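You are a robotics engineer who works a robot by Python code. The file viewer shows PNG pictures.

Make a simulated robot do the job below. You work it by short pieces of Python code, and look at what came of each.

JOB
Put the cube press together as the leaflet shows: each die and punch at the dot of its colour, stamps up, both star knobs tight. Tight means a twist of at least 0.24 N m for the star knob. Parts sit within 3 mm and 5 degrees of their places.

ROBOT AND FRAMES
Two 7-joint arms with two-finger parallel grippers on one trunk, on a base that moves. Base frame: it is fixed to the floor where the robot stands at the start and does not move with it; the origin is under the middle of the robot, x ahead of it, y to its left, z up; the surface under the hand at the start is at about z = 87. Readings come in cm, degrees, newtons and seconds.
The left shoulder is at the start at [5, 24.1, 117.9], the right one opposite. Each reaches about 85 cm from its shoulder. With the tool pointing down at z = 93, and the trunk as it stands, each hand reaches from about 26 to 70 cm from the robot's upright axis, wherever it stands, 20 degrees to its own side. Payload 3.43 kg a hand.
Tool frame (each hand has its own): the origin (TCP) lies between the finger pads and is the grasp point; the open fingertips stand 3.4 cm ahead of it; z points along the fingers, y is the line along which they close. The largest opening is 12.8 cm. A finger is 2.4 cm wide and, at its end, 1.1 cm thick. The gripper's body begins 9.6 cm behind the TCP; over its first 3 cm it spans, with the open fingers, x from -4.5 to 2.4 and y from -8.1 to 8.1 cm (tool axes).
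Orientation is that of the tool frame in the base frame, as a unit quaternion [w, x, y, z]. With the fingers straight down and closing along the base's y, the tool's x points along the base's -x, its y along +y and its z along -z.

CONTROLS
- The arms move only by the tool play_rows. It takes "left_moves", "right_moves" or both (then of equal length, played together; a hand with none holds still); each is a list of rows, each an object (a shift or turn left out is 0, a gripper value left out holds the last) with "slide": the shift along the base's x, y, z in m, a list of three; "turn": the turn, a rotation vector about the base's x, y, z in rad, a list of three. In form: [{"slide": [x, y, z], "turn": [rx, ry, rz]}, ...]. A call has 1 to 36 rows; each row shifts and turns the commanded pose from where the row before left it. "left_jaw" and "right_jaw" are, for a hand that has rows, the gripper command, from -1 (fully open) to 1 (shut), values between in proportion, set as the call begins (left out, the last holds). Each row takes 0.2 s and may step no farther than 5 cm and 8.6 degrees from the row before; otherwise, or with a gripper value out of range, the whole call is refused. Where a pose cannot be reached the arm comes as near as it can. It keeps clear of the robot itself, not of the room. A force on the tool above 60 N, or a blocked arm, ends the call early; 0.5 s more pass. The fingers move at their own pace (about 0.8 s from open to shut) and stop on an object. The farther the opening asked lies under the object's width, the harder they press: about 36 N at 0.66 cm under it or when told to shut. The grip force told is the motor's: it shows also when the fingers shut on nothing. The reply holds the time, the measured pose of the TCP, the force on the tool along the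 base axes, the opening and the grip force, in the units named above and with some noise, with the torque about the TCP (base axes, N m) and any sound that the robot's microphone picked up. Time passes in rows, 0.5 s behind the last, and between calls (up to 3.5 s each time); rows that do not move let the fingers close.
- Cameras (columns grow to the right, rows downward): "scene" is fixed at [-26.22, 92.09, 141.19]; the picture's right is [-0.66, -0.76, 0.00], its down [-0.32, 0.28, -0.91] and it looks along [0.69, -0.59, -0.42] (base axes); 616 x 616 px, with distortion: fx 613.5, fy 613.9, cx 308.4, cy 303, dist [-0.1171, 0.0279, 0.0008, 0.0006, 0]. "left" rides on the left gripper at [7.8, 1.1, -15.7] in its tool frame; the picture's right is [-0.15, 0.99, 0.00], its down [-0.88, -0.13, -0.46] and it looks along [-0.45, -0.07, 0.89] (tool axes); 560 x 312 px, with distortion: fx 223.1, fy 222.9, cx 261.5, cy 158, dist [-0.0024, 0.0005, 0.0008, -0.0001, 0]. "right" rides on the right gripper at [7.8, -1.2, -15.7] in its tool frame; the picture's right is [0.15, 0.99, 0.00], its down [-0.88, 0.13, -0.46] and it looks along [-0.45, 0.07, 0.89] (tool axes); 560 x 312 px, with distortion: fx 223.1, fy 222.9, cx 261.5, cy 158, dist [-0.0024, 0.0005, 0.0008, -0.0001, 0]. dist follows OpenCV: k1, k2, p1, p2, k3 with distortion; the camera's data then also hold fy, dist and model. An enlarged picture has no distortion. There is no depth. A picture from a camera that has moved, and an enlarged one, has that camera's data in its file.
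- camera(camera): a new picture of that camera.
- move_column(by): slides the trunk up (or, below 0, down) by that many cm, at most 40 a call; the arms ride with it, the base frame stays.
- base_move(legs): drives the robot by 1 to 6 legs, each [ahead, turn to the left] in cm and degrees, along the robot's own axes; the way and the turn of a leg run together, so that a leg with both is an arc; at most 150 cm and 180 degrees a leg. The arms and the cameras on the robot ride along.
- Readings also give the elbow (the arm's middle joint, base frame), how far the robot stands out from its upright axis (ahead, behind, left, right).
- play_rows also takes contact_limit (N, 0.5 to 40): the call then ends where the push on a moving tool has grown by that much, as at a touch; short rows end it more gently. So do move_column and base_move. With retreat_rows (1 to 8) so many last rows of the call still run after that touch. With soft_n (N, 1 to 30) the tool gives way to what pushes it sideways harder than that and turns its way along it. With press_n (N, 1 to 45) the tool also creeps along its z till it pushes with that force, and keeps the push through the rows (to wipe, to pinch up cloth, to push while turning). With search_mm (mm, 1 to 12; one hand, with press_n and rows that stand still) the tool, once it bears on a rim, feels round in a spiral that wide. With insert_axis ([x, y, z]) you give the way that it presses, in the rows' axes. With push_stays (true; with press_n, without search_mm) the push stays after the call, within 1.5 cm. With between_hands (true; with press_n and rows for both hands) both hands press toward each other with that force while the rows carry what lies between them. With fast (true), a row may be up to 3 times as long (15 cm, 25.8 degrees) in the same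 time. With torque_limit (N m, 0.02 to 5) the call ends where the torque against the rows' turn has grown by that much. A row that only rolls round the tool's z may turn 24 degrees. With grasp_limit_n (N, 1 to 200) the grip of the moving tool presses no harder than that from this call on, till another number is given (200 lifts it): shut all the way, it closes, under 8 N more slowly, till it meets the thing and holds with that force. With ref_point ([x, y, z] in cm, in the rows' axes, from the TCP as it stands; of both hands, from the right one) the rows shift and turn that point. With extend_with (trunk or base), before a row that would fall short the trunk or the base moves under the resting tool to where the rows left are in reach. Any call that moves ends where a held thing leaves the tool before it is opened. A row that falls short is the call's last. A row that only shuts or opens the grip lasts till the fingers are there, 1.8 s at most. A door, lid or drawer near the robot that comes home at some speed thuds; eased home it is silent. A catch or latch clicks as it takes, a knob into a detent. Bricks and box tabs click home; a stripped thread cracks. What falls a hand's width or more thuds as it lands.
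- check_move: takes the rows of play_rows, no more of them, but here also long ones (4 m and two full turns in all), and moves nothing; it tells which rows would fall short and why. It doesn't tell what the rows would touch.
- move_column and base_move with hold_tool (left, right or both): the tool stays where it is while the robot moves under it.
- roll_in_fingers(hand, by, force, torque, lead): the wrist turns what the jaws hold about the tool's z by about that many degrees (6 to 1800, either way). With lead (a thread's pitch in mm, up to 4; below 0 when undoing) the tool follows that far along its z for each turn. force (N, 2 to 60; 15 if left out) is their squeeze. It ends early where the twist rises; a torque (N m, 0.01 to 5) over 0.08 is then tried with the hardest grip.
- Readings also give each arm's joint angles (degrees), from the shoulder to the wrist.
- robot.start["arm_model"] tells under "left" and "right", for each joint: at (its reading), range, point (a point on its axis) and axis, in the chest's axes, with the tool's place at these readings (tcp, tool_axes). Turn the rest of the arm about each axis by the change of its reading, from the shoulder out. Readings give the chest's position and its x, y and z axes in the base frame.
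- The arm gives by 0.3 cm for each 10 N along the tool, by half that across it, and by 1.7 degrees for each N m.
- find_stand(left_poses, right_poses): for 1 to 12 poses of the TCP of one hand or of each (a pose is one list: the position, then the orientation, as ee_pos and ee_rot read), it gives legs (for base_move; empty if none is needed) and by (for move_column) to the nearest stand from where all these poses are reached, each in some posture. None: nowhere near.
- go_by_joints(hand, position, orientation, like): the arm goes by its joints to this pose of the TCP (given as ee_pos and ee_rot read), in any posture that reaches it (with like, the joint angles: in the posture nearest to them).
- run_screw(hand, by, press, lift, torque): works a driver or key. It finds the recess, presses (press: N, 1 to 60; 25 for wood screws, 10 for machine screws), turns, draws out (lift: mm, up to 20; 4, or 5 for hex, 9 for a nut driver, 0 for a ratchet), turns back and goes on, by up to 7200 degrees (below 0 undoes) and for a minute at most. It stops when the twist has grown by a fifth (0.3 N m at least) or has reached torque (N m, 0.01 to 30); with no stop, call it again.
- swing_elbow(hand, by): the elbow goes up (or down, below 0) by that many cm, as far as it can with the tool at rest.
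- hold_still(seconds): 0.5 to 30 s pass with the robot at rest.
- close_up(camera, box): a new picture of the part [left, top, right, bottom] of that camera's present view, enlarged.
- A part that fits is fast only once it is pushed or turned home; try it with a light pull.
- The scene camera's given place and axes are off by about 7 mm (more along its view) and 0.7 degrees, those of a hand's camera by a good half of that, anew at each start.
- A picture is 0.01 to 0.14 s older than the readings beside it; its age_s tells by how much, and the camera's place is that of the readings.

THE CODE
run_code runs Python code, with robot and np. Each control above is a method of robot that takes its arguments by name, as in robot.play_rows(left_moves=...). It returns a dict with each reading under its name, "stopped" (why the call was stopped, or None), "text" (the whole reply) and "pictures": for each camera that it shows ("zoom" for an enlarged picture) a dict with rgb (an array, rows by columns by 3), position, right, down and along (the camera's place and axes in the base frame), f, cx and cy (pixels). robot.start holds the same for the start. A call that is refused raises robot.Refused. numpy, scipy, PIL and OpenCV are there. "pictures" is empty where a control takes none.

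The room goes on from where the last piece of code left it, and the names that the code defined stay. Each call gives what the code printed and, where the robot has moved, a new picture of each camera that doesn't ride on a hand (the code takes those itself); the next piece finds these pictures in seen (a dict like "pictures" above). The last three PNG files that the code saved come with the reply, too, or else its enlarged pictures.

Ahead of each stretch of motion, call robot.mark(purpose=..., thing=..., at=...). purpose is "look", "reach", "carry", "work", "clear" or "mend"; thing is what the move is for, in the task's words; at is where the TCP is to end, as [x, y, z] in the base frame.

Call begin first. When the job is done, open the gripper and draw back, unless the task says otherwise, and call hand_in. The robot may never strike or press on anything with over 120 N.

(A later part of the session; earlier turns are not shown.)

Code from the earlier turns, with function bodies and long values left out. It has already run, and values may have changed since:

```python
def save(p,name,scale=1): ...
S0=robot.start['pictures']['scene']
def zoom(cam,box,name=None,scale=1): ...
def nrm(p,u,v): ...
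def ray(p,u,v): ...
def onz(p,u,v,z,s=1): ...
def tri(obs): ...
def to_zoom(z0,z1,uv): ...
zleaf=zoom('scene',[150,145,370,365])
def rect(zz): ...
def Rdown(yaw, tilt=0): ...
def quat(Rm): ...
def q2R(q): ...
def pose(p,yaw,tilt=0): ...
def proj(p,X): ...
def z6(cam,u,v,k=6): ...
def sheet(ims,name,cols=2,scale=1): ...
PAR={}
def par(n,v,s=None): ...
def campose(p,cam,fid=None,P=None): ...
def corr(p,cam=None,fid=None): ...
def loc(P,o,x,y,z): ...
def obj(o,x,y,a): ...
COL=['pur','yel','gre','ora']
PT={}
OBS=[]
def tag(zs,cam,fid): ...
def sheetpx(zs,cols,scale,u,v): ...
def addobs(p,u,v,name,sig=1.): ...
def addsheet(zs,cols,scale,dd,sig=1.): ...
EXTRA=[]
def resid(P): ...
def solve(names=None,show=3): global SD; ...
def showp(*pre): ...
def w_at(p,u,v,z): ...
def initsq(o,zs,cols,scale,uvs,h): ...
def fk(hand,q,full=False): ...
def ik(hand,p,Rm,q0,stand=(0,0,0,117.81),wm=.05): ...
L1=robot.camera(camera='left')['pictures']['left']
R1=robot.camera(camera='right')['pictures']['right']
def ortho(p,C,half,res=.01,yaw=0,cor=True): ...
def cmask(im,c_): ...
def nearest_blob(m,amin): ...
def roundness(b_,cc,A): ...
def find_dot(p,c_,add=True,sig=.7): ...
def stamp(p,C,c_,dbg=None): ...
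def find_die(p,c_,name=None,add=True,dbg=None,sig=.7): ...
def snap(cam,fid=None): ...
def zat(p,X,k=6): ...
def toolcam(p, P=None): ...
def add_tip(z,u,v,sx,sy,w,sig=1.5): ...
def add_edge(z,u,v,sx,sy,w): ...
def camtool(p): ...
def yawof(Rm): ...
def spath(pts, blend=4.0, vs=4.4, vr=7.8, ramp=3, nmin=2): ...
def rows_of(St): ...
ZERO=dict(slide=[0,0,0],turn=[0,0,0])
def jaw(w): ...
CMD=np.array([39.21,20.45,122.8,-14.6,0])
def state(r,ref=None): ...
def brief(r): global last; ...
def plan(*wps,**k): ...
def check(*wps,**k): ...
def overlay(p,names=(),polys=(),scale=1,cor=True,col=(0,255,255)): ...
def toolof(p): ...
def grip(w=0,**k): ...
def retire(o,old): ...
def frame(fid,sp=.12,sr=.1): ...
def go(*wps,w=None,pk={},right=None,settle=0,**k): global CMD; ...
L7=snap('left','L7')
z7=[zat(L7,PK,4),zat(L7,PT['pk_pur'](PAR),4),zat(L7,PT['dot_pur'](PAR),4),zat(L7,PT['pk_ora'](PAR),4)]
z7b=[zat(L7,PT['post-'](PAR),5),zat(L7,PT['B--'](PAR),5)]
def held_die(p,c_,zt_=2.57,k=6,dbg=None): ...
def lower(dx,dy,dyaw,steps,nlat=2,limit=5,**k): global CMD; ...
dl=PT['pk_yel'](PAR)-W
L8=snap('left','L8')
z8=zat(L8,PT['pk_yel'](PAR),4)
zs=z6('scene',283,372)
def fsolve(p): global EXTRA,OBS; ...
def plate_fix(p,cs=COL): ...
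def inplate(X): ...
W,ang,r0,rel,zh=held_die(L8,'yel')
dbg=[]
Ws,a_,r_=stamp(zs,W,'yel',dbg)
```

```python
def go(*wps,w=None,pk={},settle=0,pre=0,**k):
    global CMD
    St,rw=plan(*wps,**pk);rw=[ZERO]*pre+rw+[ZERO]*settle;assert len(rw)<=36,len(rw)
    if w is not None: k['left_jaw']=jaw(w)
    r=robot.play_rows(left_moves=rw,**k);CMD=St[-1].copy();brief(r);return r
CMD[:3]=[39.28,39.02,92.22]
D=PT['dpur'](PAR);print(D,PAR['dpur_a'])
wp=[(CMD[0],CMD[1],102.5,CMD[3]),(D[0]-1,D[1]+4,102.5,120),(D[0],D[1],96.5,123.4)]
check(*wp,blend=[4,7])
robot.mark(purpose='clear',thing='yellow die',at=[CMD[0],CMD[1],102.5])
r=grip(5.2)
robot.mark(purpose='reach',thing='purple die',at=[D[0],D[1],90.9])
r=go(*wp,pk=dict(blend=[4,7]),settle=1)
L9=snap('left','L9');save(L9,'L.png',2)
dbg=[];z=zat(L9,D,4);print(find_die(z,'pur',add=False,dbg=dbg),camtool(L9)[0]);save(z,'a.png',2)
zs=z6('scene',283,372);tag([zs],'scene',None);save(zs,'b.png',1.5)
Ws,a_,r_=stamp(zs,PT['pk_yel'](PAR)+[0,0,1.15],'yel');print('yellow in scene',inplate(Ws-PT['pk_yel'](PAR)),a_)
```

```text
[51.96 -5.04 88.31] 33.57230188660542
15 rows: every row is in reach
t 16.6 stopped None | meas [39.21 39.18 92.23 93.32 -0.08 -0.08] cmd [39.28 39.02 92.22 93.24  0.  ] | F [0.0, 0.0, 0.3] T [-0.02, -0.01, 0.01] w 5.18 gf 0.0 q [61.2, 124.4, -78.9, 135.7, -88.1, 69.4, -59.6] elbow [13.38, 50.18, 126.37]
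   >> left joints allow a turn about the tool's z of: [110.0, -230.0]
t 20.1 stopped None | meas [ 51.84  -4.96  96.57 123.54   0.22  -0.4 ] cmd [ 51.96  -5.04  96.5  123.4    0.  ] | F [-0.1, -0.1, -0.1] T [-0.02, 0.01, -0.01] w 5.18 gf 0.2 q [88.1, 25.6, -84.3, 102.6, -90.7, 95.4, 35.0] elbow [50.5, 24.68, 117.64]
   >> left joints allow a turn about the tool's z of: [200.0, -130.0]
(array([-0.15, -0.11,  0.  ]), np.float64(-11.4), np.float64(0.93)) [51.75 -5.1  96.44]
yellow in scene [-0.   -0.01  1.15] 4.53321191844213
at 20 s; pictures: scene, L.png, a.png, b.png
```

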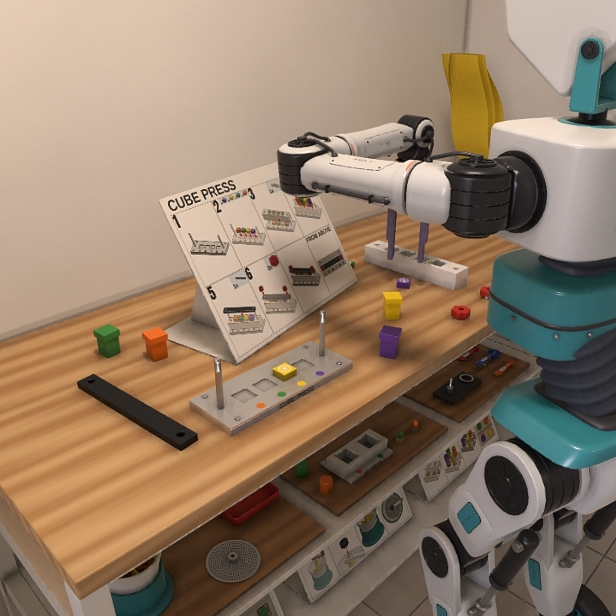

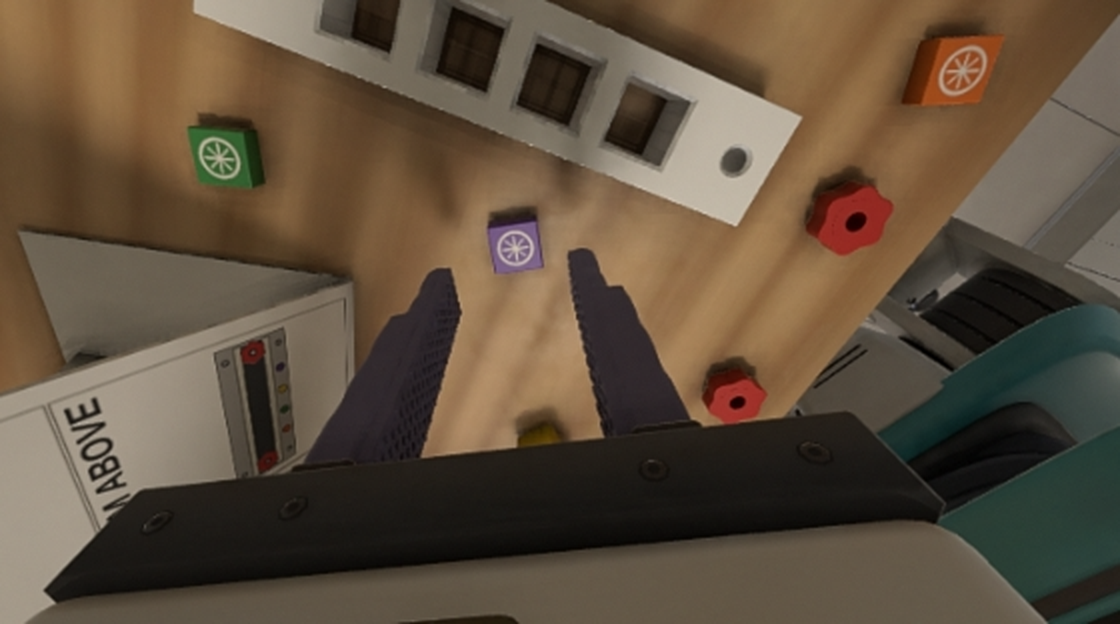

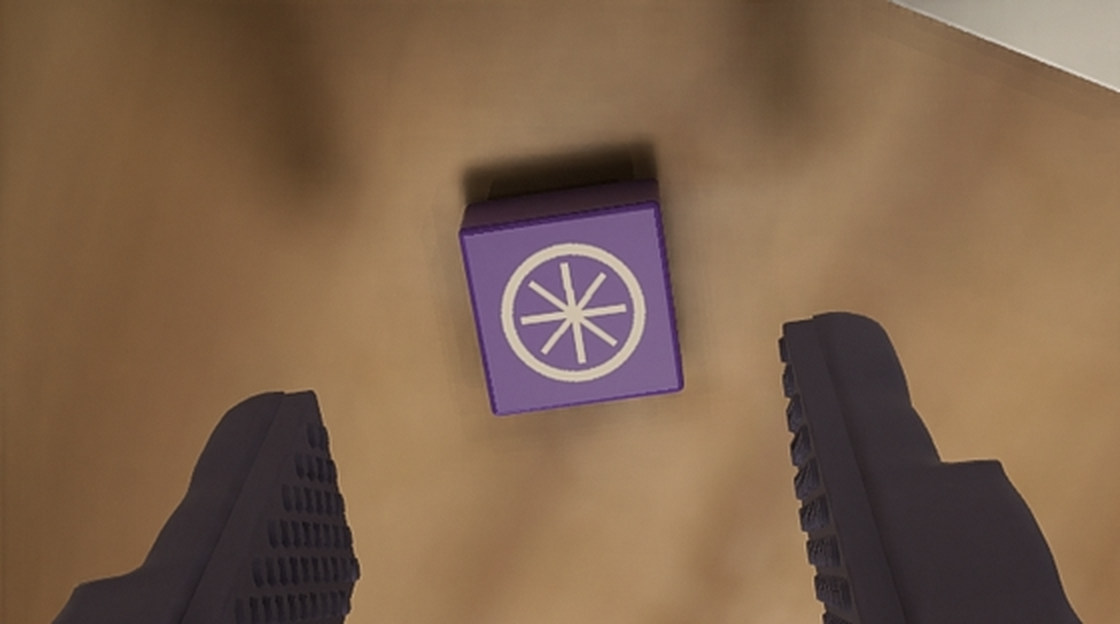

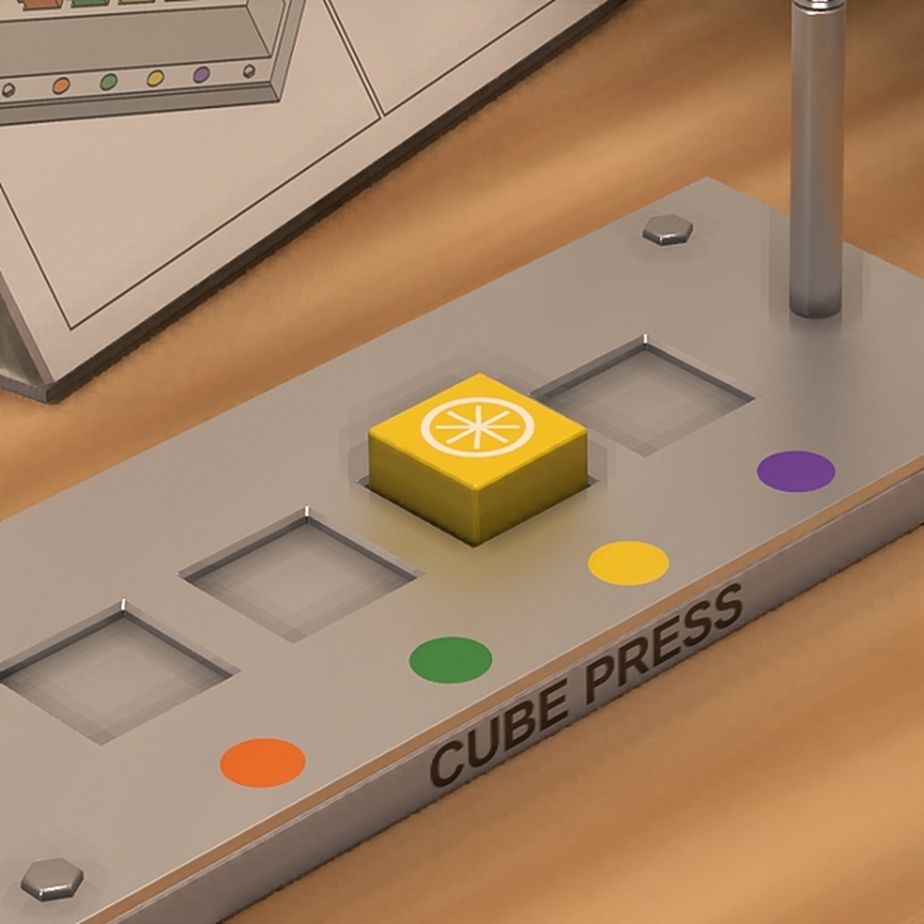

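```python
for c_ in ('pur','gre','ora'): print(c_,find_die(zat(L9,PT['d'+c_](PAR),5),c_))
for n,uv in (('blk-+',(738,226)),('blk--',(801,118)),('blk++',(194,11)),('blkh-',(736,160)),('kB',(856,222)),('kA',(738,403))): addobs(L9,(uv[0]+.5)/2-.5,(uv[1]+.5)/2-.5,n,.4)
solve(show=3.5);showp('left','zt','L9','dpur','dgre','dora','blk')
def descend_die(p,c_,yaw,ztool=2.6,tilt=0):
    tp,Rt=toolof(p);Dn=PT['d'+c_](PAR);T=Dn-Rdown(yaw,tilt)@np.array([0,0,ztool]);dl=T-tp;print('shift',dl,'yaw',yaw-yawof(Rt))
    dy=(yaw-yawof(Rt)+180)%360-180
    mid=CMD[:3]+[dl[0],dl[1],dl[2]*.5]
    return go((*mid,CMD[3]+dy,tilt),(*(CMD[:3]+dl),CMD[3]+dy,tilt),pk=dict(vs=2.2,ramp=2,blend=1.5))
def check_close(c_,fid):
    p=snap('left',fid);z=zat(p,PT['d'+c_](PAR),4);o_=find_die(z,c_,add=False);tp,Rt=toolof(p)
    rel=Rt.T@(PT['d'+c_](PAR)+o_[0]-tp);print(o_,'die in tool',rel);save(z,'a.png',2)
    if np.linalg.norm(rel[:2])<.4 and abs(o_[2]-.93)<.03: grip();return True
    return False
r=descend_die(L9,'pur',123.5);ok=check_close('pur','L10')
```

```text
pur (array([-0.15, -0.11,  0.  ]), np.float64(-11.4), np.float64(0.93))
gre (array([-0.23, -0.1 ,  0.  ]), np.float64(19.3), np.float64(0.93))
ora (array([-0.04, -0.03,  0.  ]), np.float64(-17.2), np.float64(0.93))
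rms 0.7343271707409167
   scene None pk_ora++ [-4.17 -3.42]
left_tx=0.59(0.03), left_rx=-0.01(0.08), left_ty=-0.21(0.04), left_ry=-0.23(0.07), left_tz=0.08(0.12), left_rz=0.01(0.07)
zt=86.94(0.13)
L9_tx=0.10(0.09), L9_rx=-0.01(0.09), L9_ty=0.04(0.09), L9_ry=-0.01(0.08), L9_tz=0.12(0.06), L9_rz=-0.06(0.06)
dpur_x=51.91(0.09), dpur_y=-5.07(0.09), dpur_a=33.53(1.07)
dgre_x=67.58(0.10), dgre_y=-3.04(0.09), dgre_a=19.20(1000.00)
dora_x=36.67(0.10), dora_y=-21.76(0.11), dora_a=26.73(1.16)
blk_h=3.93(0.03), blk_w=2.53(0.02), blk_l=12.49(0.03), blk_x=55.67(0.10), blk_y=-13.01(0.10), blk_a=4.70(0.11)
shift [ 0.06 -0.02 -5.65] yaw 0.0721370540054096
t 21.3 stopped None | meas [ 51.91  -5.26  90.83 123.54   0.11  -0.2 ] cmd [ 52.02  -5.07  90.85 123.47   0.  ] | F [-0.7, -0.4, -0.2] T [-0.05, -0.02, -0.02] w 5.18 gf 0.0 q [82.6, 25.4, -88.2, 101.8, -97.0, 90.2, 34.3] elbow [50.2, 24.86, 114.46]
   >> left joints allow a turn about the tool's z of: [200.0, -140.0]
(array([-0.14,  0.09,  0.  ]), np.float64(-11.4), np.float64(0.93)) die in tool [-0.17  0.01  2.47]
t 22.2 stopped None | meas [ 51.9   -5.26  90.83 123.38   0.11  -0.2 ] cmd [ 52.02  -5.07  90.85 123.47   0.  ] | F [0.0, 0.0, 0.1] T [-0.01, 0.0, -0.04] w 2.69 gf 36.0 q [82.6, 25.5, -88.2, 101.9, -97.0, 90.2, 34.3] elbow [50.62, 24.77, 114.63]
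   >> left joints allow a turn about the tool's z of: [200.0, -140.0]
at 22 s; pictures: scene, a.png
```

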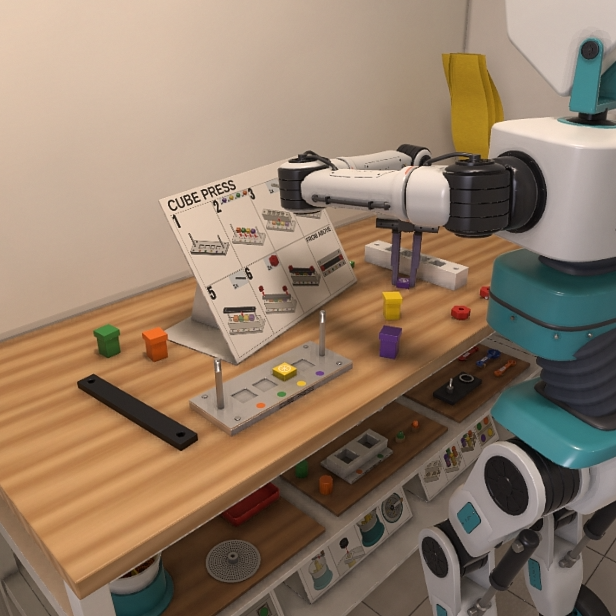

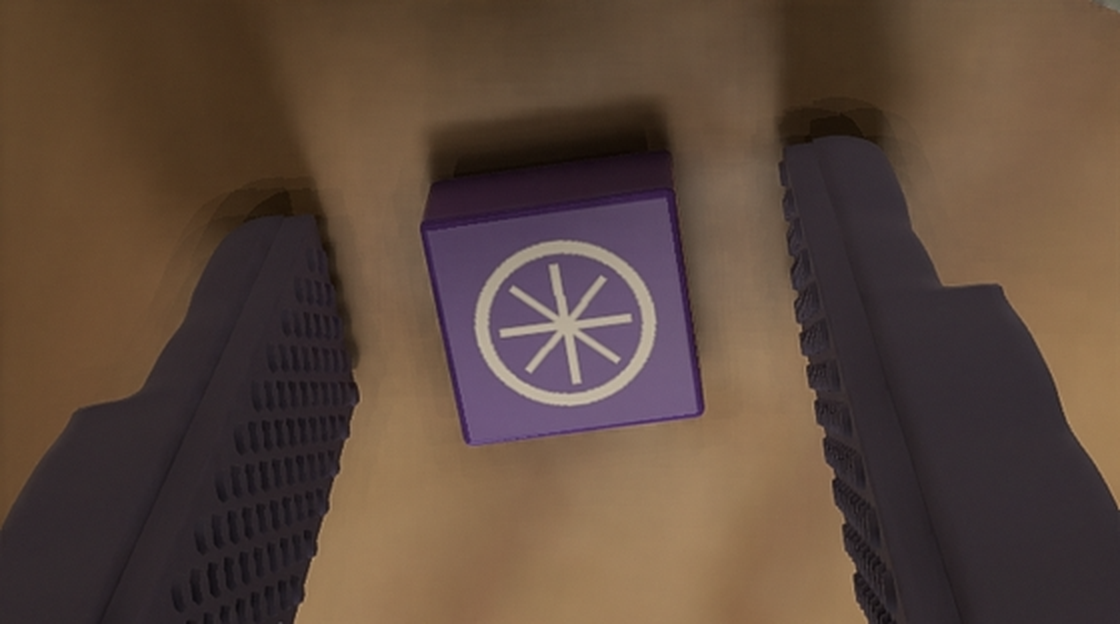

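```python
def hover_die(c_,fid,ztool):
    p=snap('left',fid);plate_fix(p)
    tp,Rt=toolof(p);dbg=[]
    W,ang,r0,rel,zh=held_die(p,c_,ztool,dbg=dbg)
    zs=zat(S0,W);Ws,a_,r_=stamp(zs,W,c_,dbg)
    X,res=tri([(corr(zh),*proj(corr(zh),W)[0],1),(corr(zs),*proj(corr(zs),Ws)[0],1)])
    print('hand',W,round(ang,1),r0,rel,'| scene',Ws,round(a_,1),r_,'| tri',X,res,Rt.T@(X-tp),'| pocket',PT['pk_'+c_](PAR),'tool',tp)
    z=zat(p,PT['pk_'+c_](PAR),3)
    sheet([overlay(z,[n for n in PT if n[:3] in('pk_','dot')],scale=2)],'a.png',1);sheet(dbg,'c.png',2);save(zs,'b.png',1.2)
    return p,W,ang,X
PK=PT['pk_pur'](PAR)
robot.mark(purpose='carry',thing='purple die',at=[PK[0],PK[1],92.1])
wp=[(CMD[0],CMD[1],103,120),(PK[0],PK[1]-.1,103,93.6),(PK[0],PK[1]-.1,93.9,93.6)]
r=go(*wp,pk=dict(blend=[7,4.5]),settle=1)
L11,W,ang,X=hover_die('pur','L11',2.5)
```

```text
t 25.8 stopped None | meas [39.53 34.71 93.8  93.73  0.24 -0.09] cmd [39.55 34.6  93.9  93.6   0.  ] | F [-0.3, 0.2, 0.5] T [-0.01, 0.0, -0.02] w 2.69 gf 35.9 q [87.1, 117.8, -90.2, 141.4, -91.5, 87.2, -48.2] elbow [14.81, 51.47, 119.08]
   >> left joints allow a turn about the tool's z of: [120.0, -220.0]
dot pur [-0.08  0.15  0.  ] 0.685
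rms 0.07443021762345636
L11_tx=0.07(0.04), L11_rx=-0.03(0.10), L11_ty=-0.11(0.06), L11_ry=-0.02(0.10), L11_tz=-0.05(0.12), L11_rz=-0.00(0.10)
hand [39.49 34.79 91.2 ] 3.7 0.93 [-0.18 -0.02  2.5 ] | scene [39.73 34.56 91.2 ] 3.9 0.91 | tri [39.49 34.74 91.36] [0.02 0.02] [-0.12 -0.02  2.34] | pocket [39.55 34.7  88.38] tool [39.47 34.6  93.7 ]
at 26 s; pictures: scene, a.png, c.png, b.png
```

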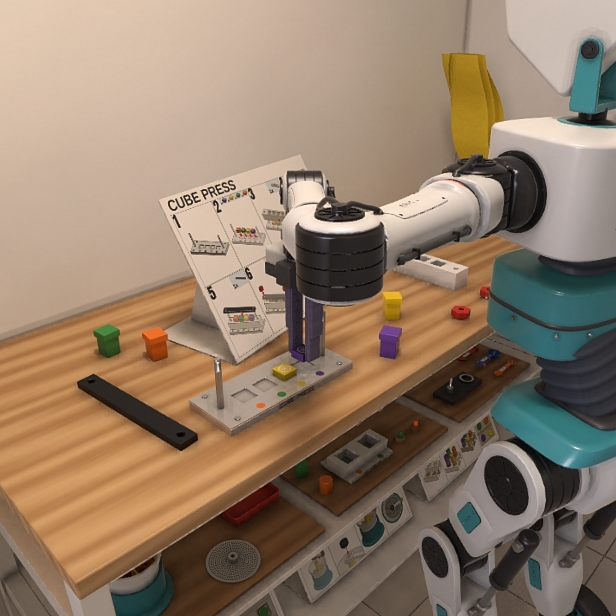

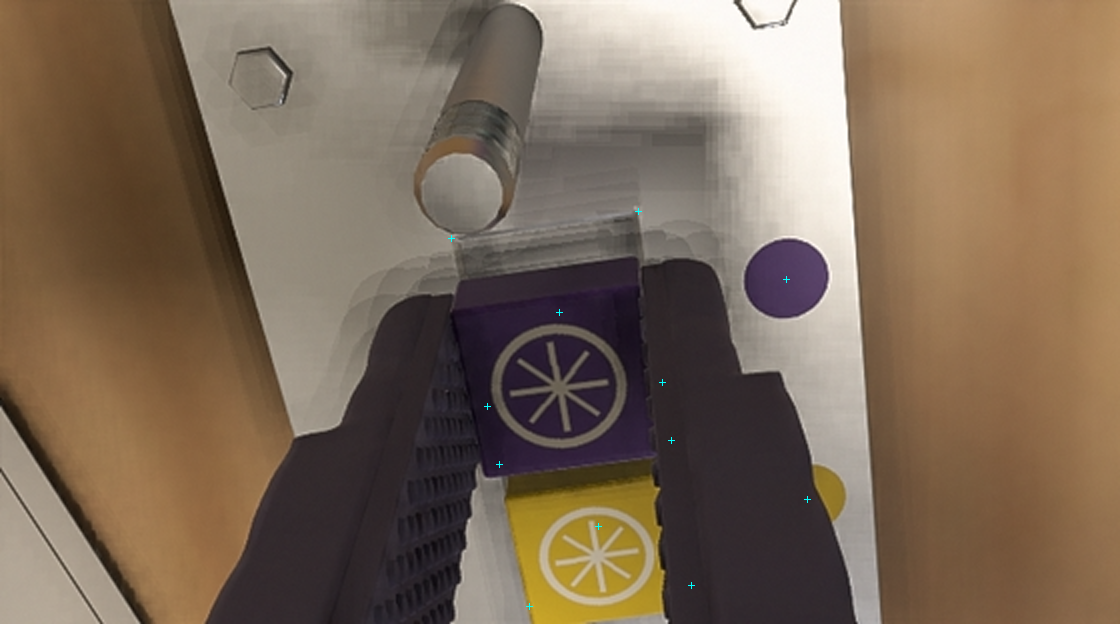

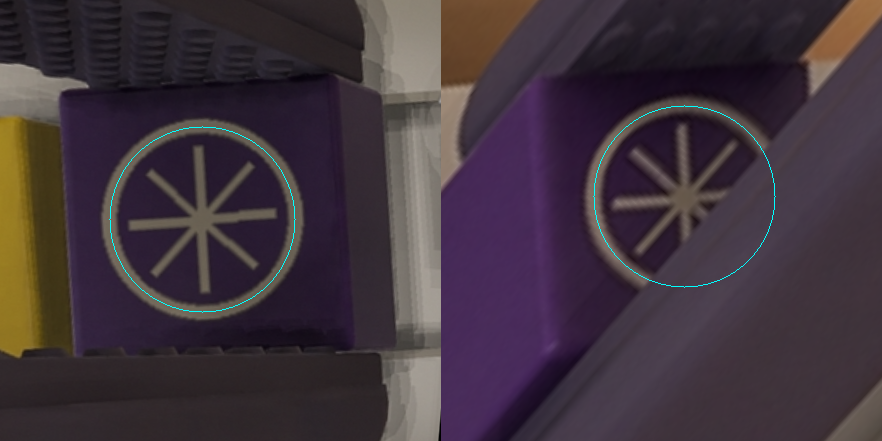

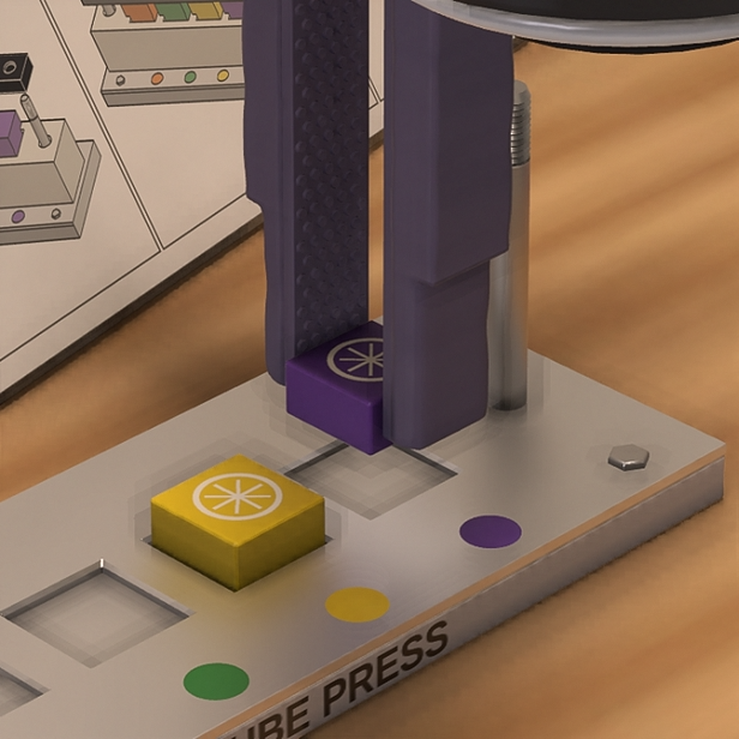

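```python
z=zat(L11,PT['pk_pur'](PAR),3)
Lp=dict(L11)
# pixel picks refer to the zoom shown before; map them through the same box
addsheet([z],1,2,[('post-',(461,192)),('B+-',(260,78))],1.0)
par('seat',1.15,.1)
for i,c_ in enumerate(COL):
    par('s'+c_+'_x',0,.04);par('s'+c_+'_y',0,.04)
    PT['s'+c_]=lambda P,i=i,c_=c_: loc(P,'pl',P['s'+c_+'_x'],(i-1.5)*P['pitch']+P['s'+c_+'_y'],P['pl_h']+P['seat'])
print(find_die(zat(L11,PT['syel'](PAR)),'yel','syel'))
fsolve(L11)
L11b,W,ang,X=hover_die('pur','L11',2.45)
```

```text
(array([ 0.  , -0.06,  0.  ]), np.float64(4.5), np.float64(0.93))
rms 0.805847102385161
L11_tx=0.05(0.03), L11_rx=-0.03(0.08), L11_ty=-0.12(0.03), L11_ry=-0.08(0.09), L11_tz=0.03(0.05), L11_rz=0.04(0.08)
dot pur [-0.01  0.02  0.  ] 0.685
rms 0.7821031583559209
L11_tx=0.05(0.03), L11_rx=-0.04(0.08), L11_ty=-0.12(0.03), L11_ry=-0.10(0.09), L11_tz=0.03(0.05), L11_rz=0.07(0.08)
hand [39.49 34.76 91.32] 3.8 0.93 [-0.16 -0.02  2.45] | scene [39.57 34.7  91.32] 3.8 0.91 | tri [39.49 34.75 91.37] [0.01 0.01] [-0.15 -0.03  2.41] | pocket [39.55 34.7  88.38] tool [39.47 34.59 93.77]
at 26 s; pictures: a.png, c.png, b.png
```

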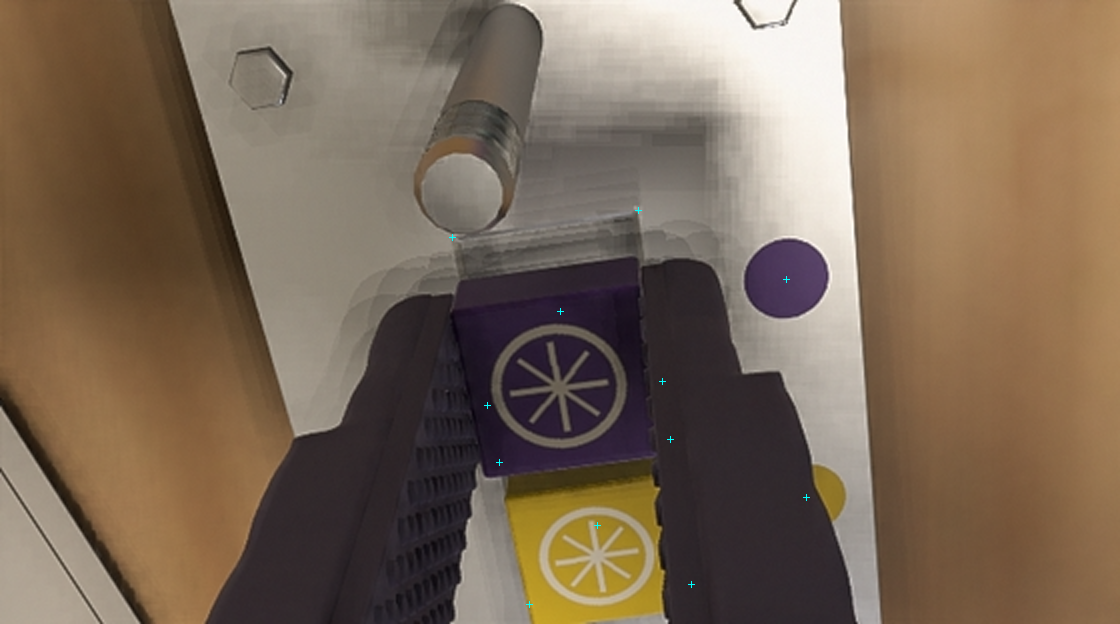

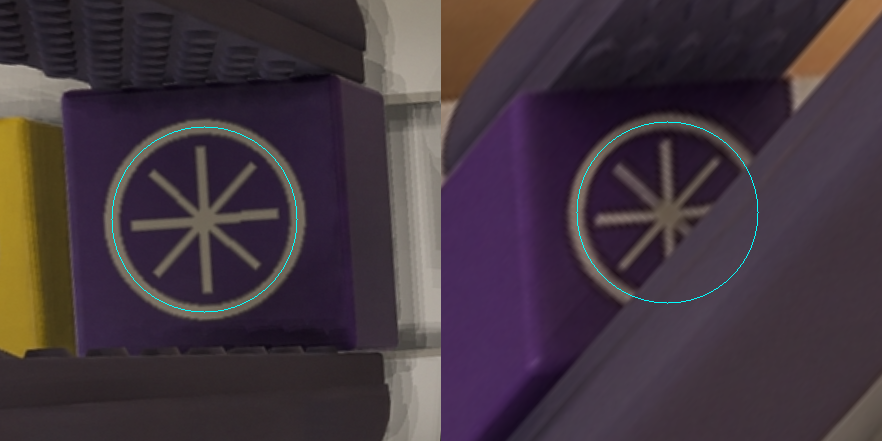

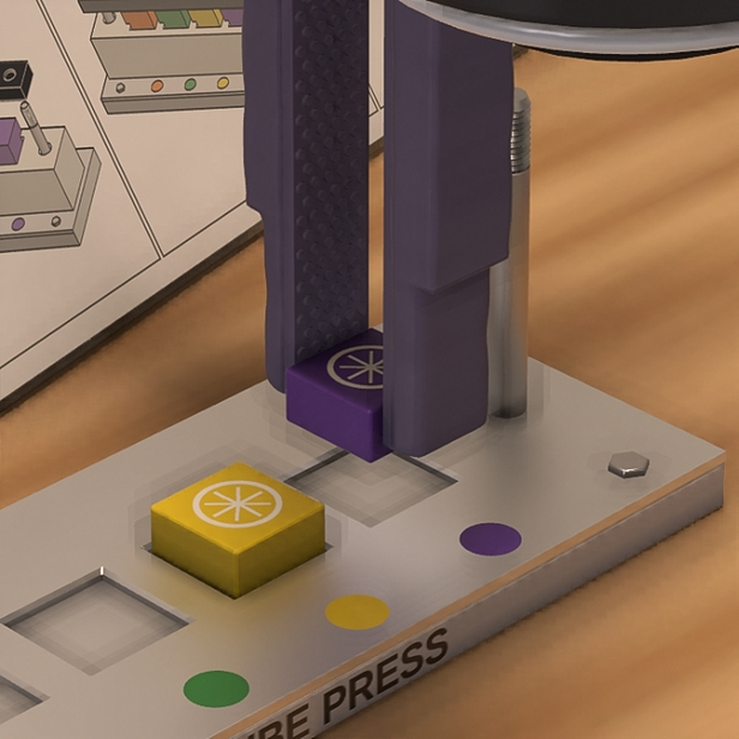

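```python
def seated(c_,fid,ztool):
    p=snap('left',fid);plate_fix(p)
    for c2 in PLACED:
        u,v=proj(corr(p),PT['s'+c2](PAR))[0]
        if 15<v<195:
            zz=zat(p,PT['s'+c2](PAR));o_=find_die(zz,c2,'s'+c2,add=False)
            if np.linalg.norm(o_[0])<.15: find_die(zz,c2,'s'+c2)
    fsolve(p)
    W,ang,r0,rel,zh=held_die(p,c_,ztool);zs=zat(S0,W);Ws,a_,r_=stamp(zs,W,c_)
    X,res=tri([(corr(zh),*proj(corr(zh),W)[0],1),(corr(zs),*proj(corr(zs),Ws)[0],1)])
    PKc=PT['pk_'+c_](PAR);print('hand',inplate(W-PKc),round(ang,1),'tri',inplate(X-PKc),res,'tool',toolof(p)[0])
    save(zat(p,PKc,4),'a.png',2);save(zs,'b.png',1.2);return p,W,ang,X
PLACED=['yel']
dl=PT['pk_pur'](PAR)-X
r=lower(dl[0],dl[1],PAR['pl_a']-ang,[.4,.4,.35,.3,.2,.15,.1,.1,.1,.1],nlat=3,limit=6)
L12,W,ang,X=seated('pur','L12',2.42)
```

```text
t 28.2 stopped stopped in row 10 (left hand): the force on the tool changed by as much as was asked; the commanded pose now lies on the row's line, as far along as the tool got | meas [39.61 34.66 92.07 93.73  0.08 -0.08] cmd [39.6  34.55 91.7  93.71  0.  ] | F [0.6, -0.3, 0.1] T [-0.02, -0.01, 0.05] w 2.69 gf 36.0 q [85.2, 117.2, -93.3, 140.9, -94.7, 83.5, -47.8] elbow [15.0, 51.69, 119.44]
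   >> left joints allow a turn about the tool's z of: [120.0, -220.0] | stopped in row 10 (left hand): the force on the tool changed by as much as was asked; the commanded pose now lies on the row's line, as far along as the tool got
dot pur [-0.03  0.05  0.  ] 0.687
rms 0.023973189439703235
L12_tx=0.02(0.04), L12_rx=-0.01(0.10), L12_ty=-0.03(0.06), L12_ry=-0.01(0.10), L12_tz=-0.02(0.11), L12_rz=-0.00(0.10)
rms 0.6811379382986811
L12_tx=0.03(0.04), L12_rx=0.01(0.10), L12_ty=-0.05(0.04), L12_ry=-0.04(0.10), L12_tz=0.04(0.05), L12_rz=0.08(0.09)
hand [0.05 0.02 1.27] 3.9 tri [0.06 0.04 1.23] [0. 0.] tool [39.58 34.57 92.07]
at 28 s; pictures: scene, a.png, b.png
```

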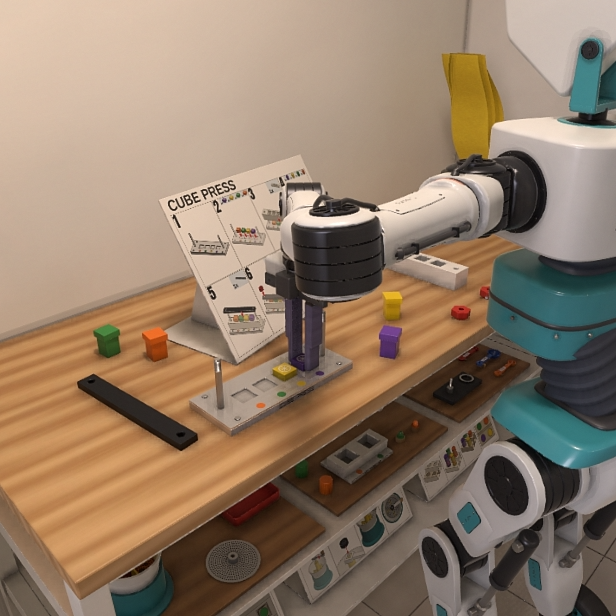

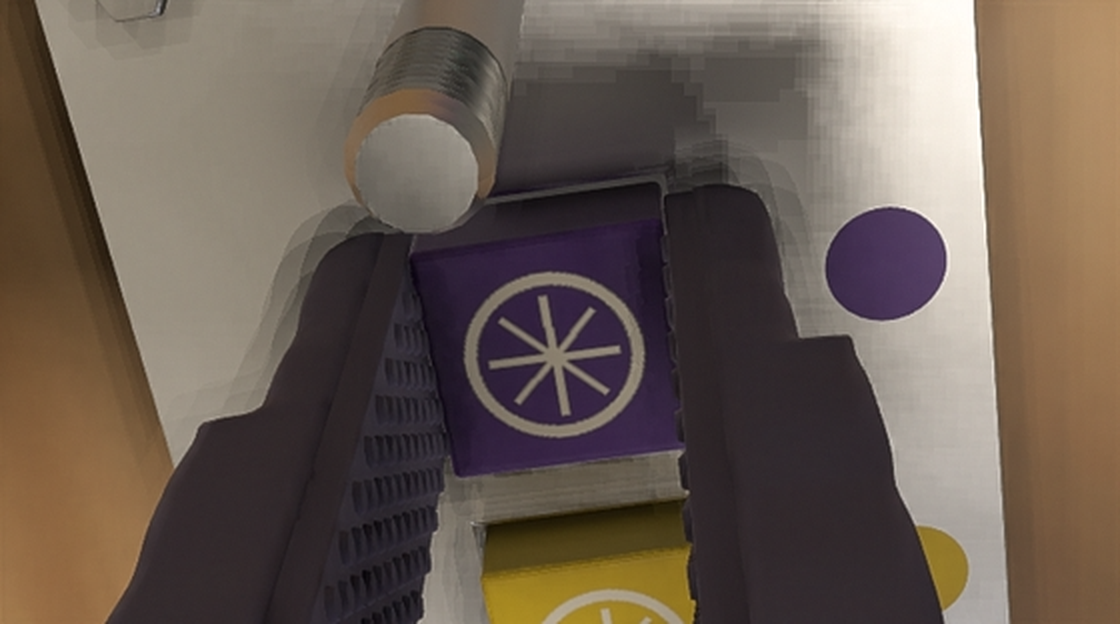

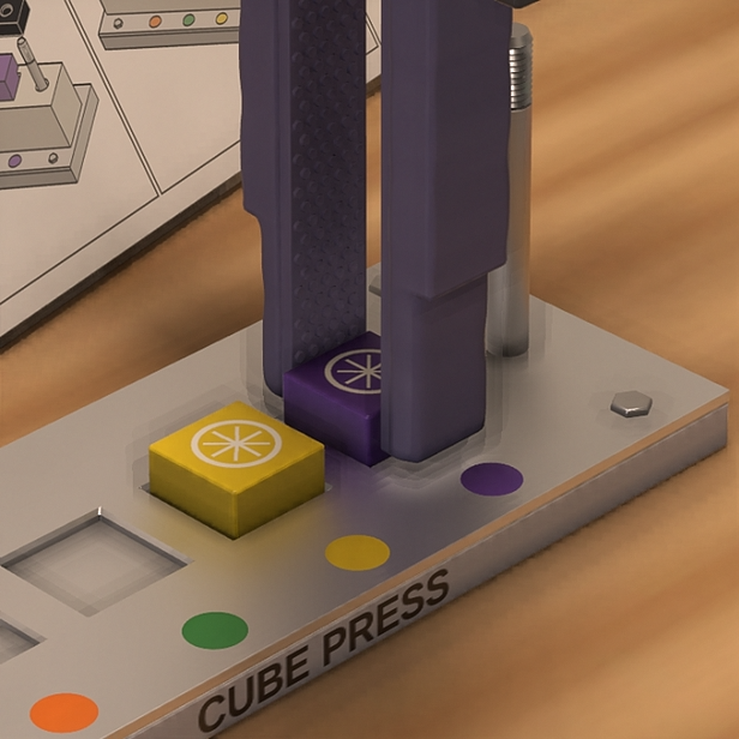

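```python
A_=w_at(zleaf,247,613,PAR['zt']);B_=w_at(zleaf,579,390,PAR['zt']);e=(B_-A_)/np.linalg.norm(B_-A_);TOP=[]
for base,uv in ((A_,(25,155)),(B_,(421,31))):
    o,dd=ray(corr(zleaf),*uv);t=((base-o)@e)/(dd@e);TOP.append(o+t*dd)
LEAF=[A_,B_,TOP[1],TOP[0]];print(np.array(LEAF))
sheet([overlay(p,polys=[LEAF],scale=1.6) for p in (R1,L1)],'c.png',2)
print('L9 corner',w_at(L9,352/2,280/2,PAR['zt']),'foot',w_at(L9,10,115,PAR['zt']+.2))
D=PT['dgre'](PAR);Th=D-Rdown(109.3,10)@np.array([0,0,2.6])+[0,0,5];print(Th)
CMD[:3]=[39.59,34.58,92.05]
wp=[(CMD[0],CMD[1],102.5,CMD[3],0),(53,-4.5,102,107,8),(Th[0]-2,Th[1]-.7,99.5,109.3,10),(*Th,109.3,10)]
check(*wp,blend=[4,10,3])
robot.mark(purpose='clear',thing='purple die',at=[CMD[0],CMD[1],102.5])
r=grip(5.2);PLACED.append('pur')
robot.mark(purpose='reach',thing='green die',at=[Th[0],Th[1],90.9])
r=go(*wp,pk=dict(blend=[4,10,3]),settle=1)
L13=snap('left','L13');save(L13,'L.png',2)
z=zat(L13,D,4);print(find_die(z,'gre',add=False),camtool(L13)[0])
zs=z6('scene',293,368);tag([zs],'scene',None);save(zs,'b.png',1.5)
Ws,a_,r_=stamp(zs,PT['pk_pur'](PAR)+[0,0,1.15],'pur');print('purple in scene',inplate(Ws-PT['pk_pur'](PAR)),a_)
```

```text
[[ 48.84  41.44  86.94]
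 [ 59.45   1.66  86.94]
 [ 73.99   5.54 113.52]
 [ 63.59  45.37 113.24]]
L9 corner [59.94  1.43 86.94] foot [78.2   6.43 87.14]
[67.73 -3.47 95.87]
17 rows: every row is in reach
t 29.3 stopped None | meas [39.61 34.67 92.07 93.73  0.08 -0.08] cmd [39.59 34.58 92.05 93.71  0.  ] | F [-0.3, 0.0, -0.2] T [0.03, -0.03, 0.02] w 5.14 gf 0.1 q [85.2, 117.2, -93.3, 140.9, -94.7, 83.5, -47.8] elbow [15.0, 51.69, 119.44]
   >> left joints allow a turn about the tool's z of: [120.0, -220.0]
t 33.3 stopped None | meas [ 67.73  -3.34  95.97 109.37   9.8    0.06] cmd [ 67.73  -3.47  95.87 109.3   10.  ] | F [0.4, -0.3, -0.6] T [0.0, -0.04, 0.0] w 5.14 gf 0.0 q [93.2, 10.2, -95.4, 51.5, -87.0, 97.6, -15.2] elbow [50.3, 16.79, 119.96]
   >> left joints allow a turn about the tool's z of: [150.0, -190.0]
(array([-0.06,  0.26,  0.  ]), np.float64(19.2), np.float64(0.93)) [67.69 -3.18 95.94]
purple in scene [0.01 0.04 1.15] 4.2003283170331365
at 33 s; pictures: scene, c.png, L.png, b.png
```

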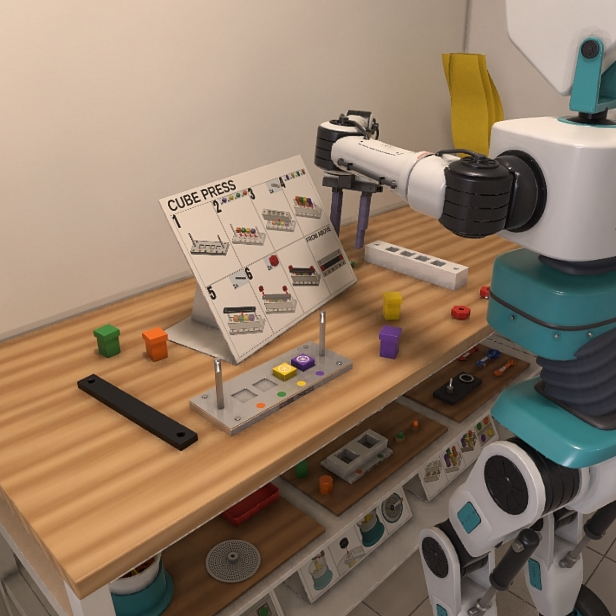

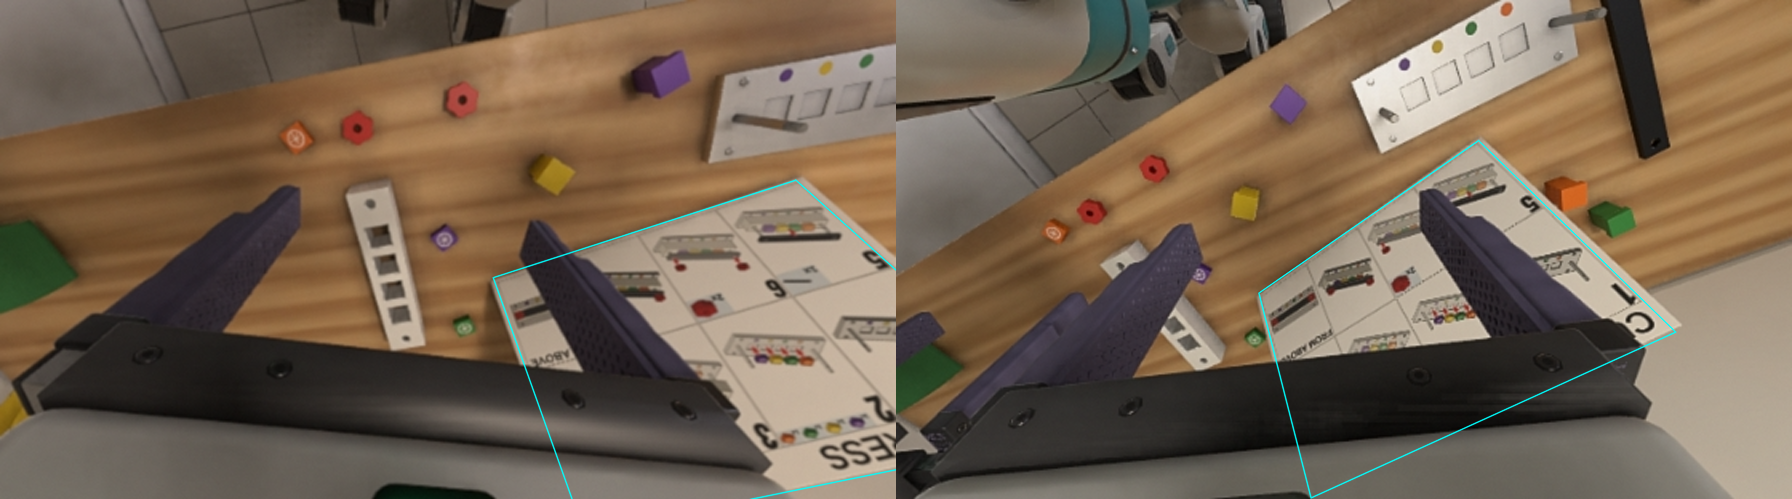

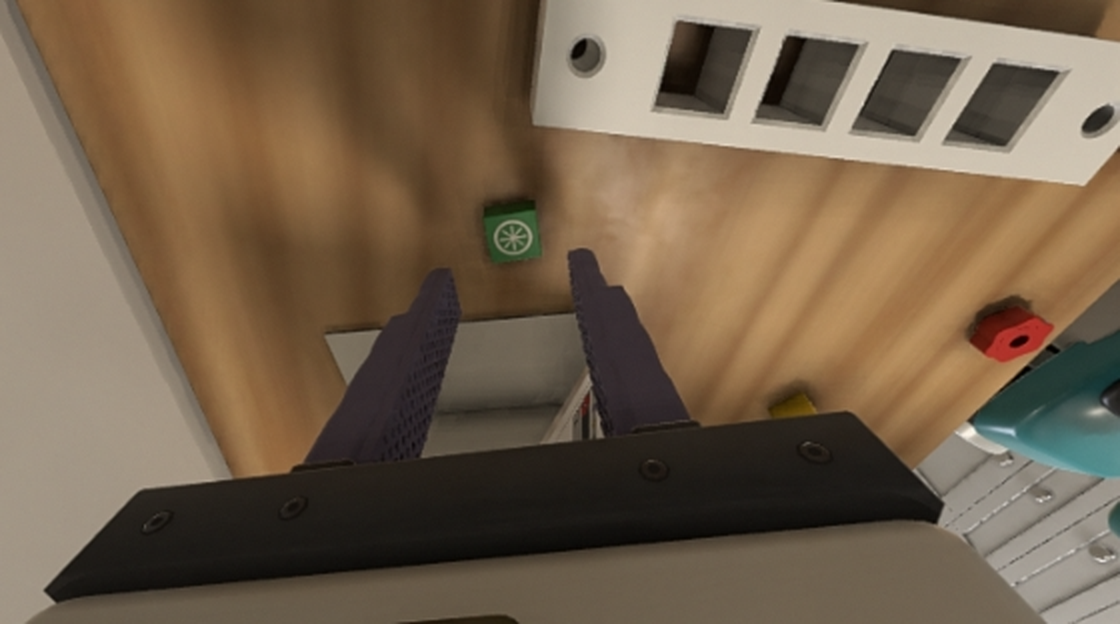

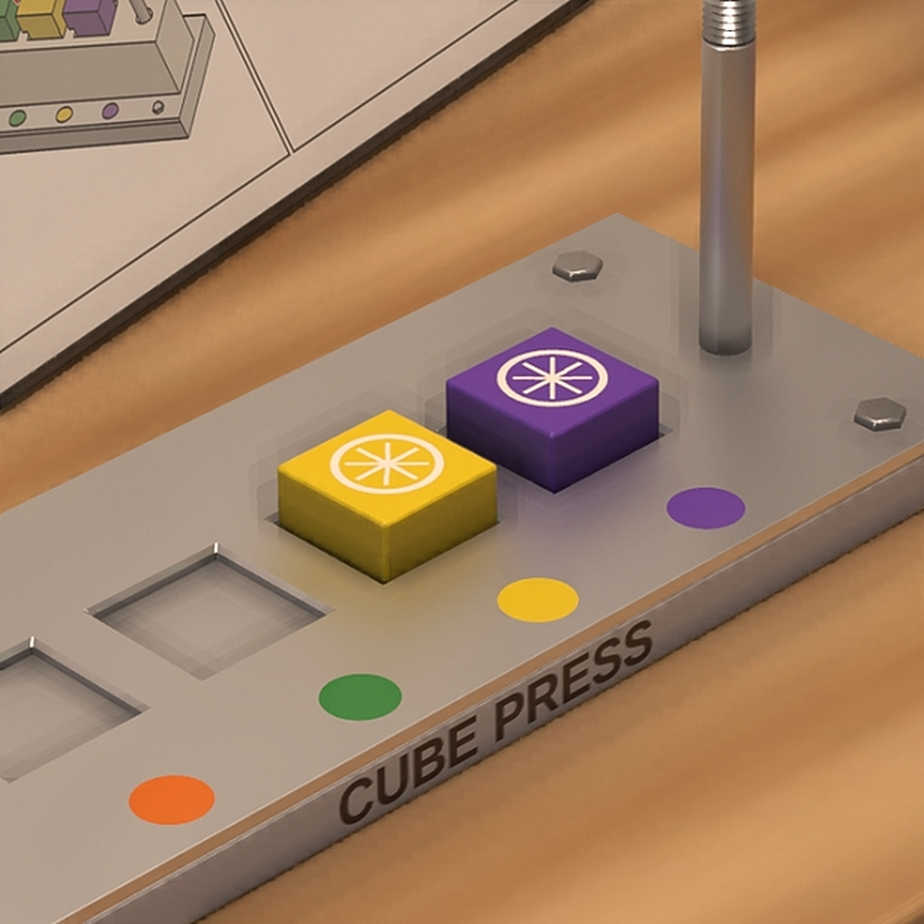

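```python
print(find_die(z,'gre'))
ZB=[zat(L13,PT['blkh+'](PAR)+[-1.5,1,0],4),zat(L13,PT['blkh-'](PAR)+[3,1,0],4)]
for n,uv in (('blk++',(533,124)),('blk-+',(1084,184)),('blkh+',(587,56)),('kA',(1019,341))): addobs(L13,(uv[0]+.5)/2-.5,(uv[1]+.5)/2-.5,n,.4)
fsolve(L13)
sheet([overlay(z_,[n for n in PT if n[:3]=='blk'],scale=2) for z_ in ZB],'b.png',1)
r=descend_die(L13,'gre',109.3,2.6,10);ok=check_close('gre','L14')
```

```text
(array([-0.06,  0.26,  0.  ]), np.float64(19.2), np.float64(0.93))
rms 0.5714605923200233
L13_tx=0.07(0.03), L13_rx=-0.08(0.10), L13_ty=-0.19(0.04), L13_ry=0.03(0.08), L13_tz=-0.04(0.04), L13_rz=0.01(0.05)
shift [-0.02 -0.08 -5.01] yaw 0.10393728670027258
t 34.6 stopped None | meas [ 67.9   -3.4   90.87 109.36   9.71  -0.01] cmd [ 67.71  -3.55  90.86 109.4   10.  ] | F [0.3, 0.0, 0.3] T [-0.06, -0.02, 0.01] w 5.14 gf 0.1 q [88.6, 9.5, -97.0, 50.3, -89.0, 93.0, -15.4] elbow [50.56, 16.08, 117.3]
   >> left joints allow a turn about the tool's z of: [150.0, -180.0]
(array([-0.08,  0.05,  0.  ]), np.float64(19.2), np.float64(0.93)) die in tool [-0.07  0.07  2.7 ]
t 35.3 stopped None | meas [ 67.89  -3.4   90.86 109.36   9.71  -0.01] cmd [ 67.71  -3.55  90.86 109.4   10.  ] | F [-0.1, -0.2, 0.6] T [0.0, 0.0, 0.03] w 2.69 gf 36.0 q [88.6, 9.6, -97.0, 50.4, -89.0, 93.0, -15.3] elbow [50.56, 16.08, 117.3]
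   >> left joints allow a turn about the tool's z of: [150.0, -180.0]
at 35 s; pictures: scene, b.png, a.png
```

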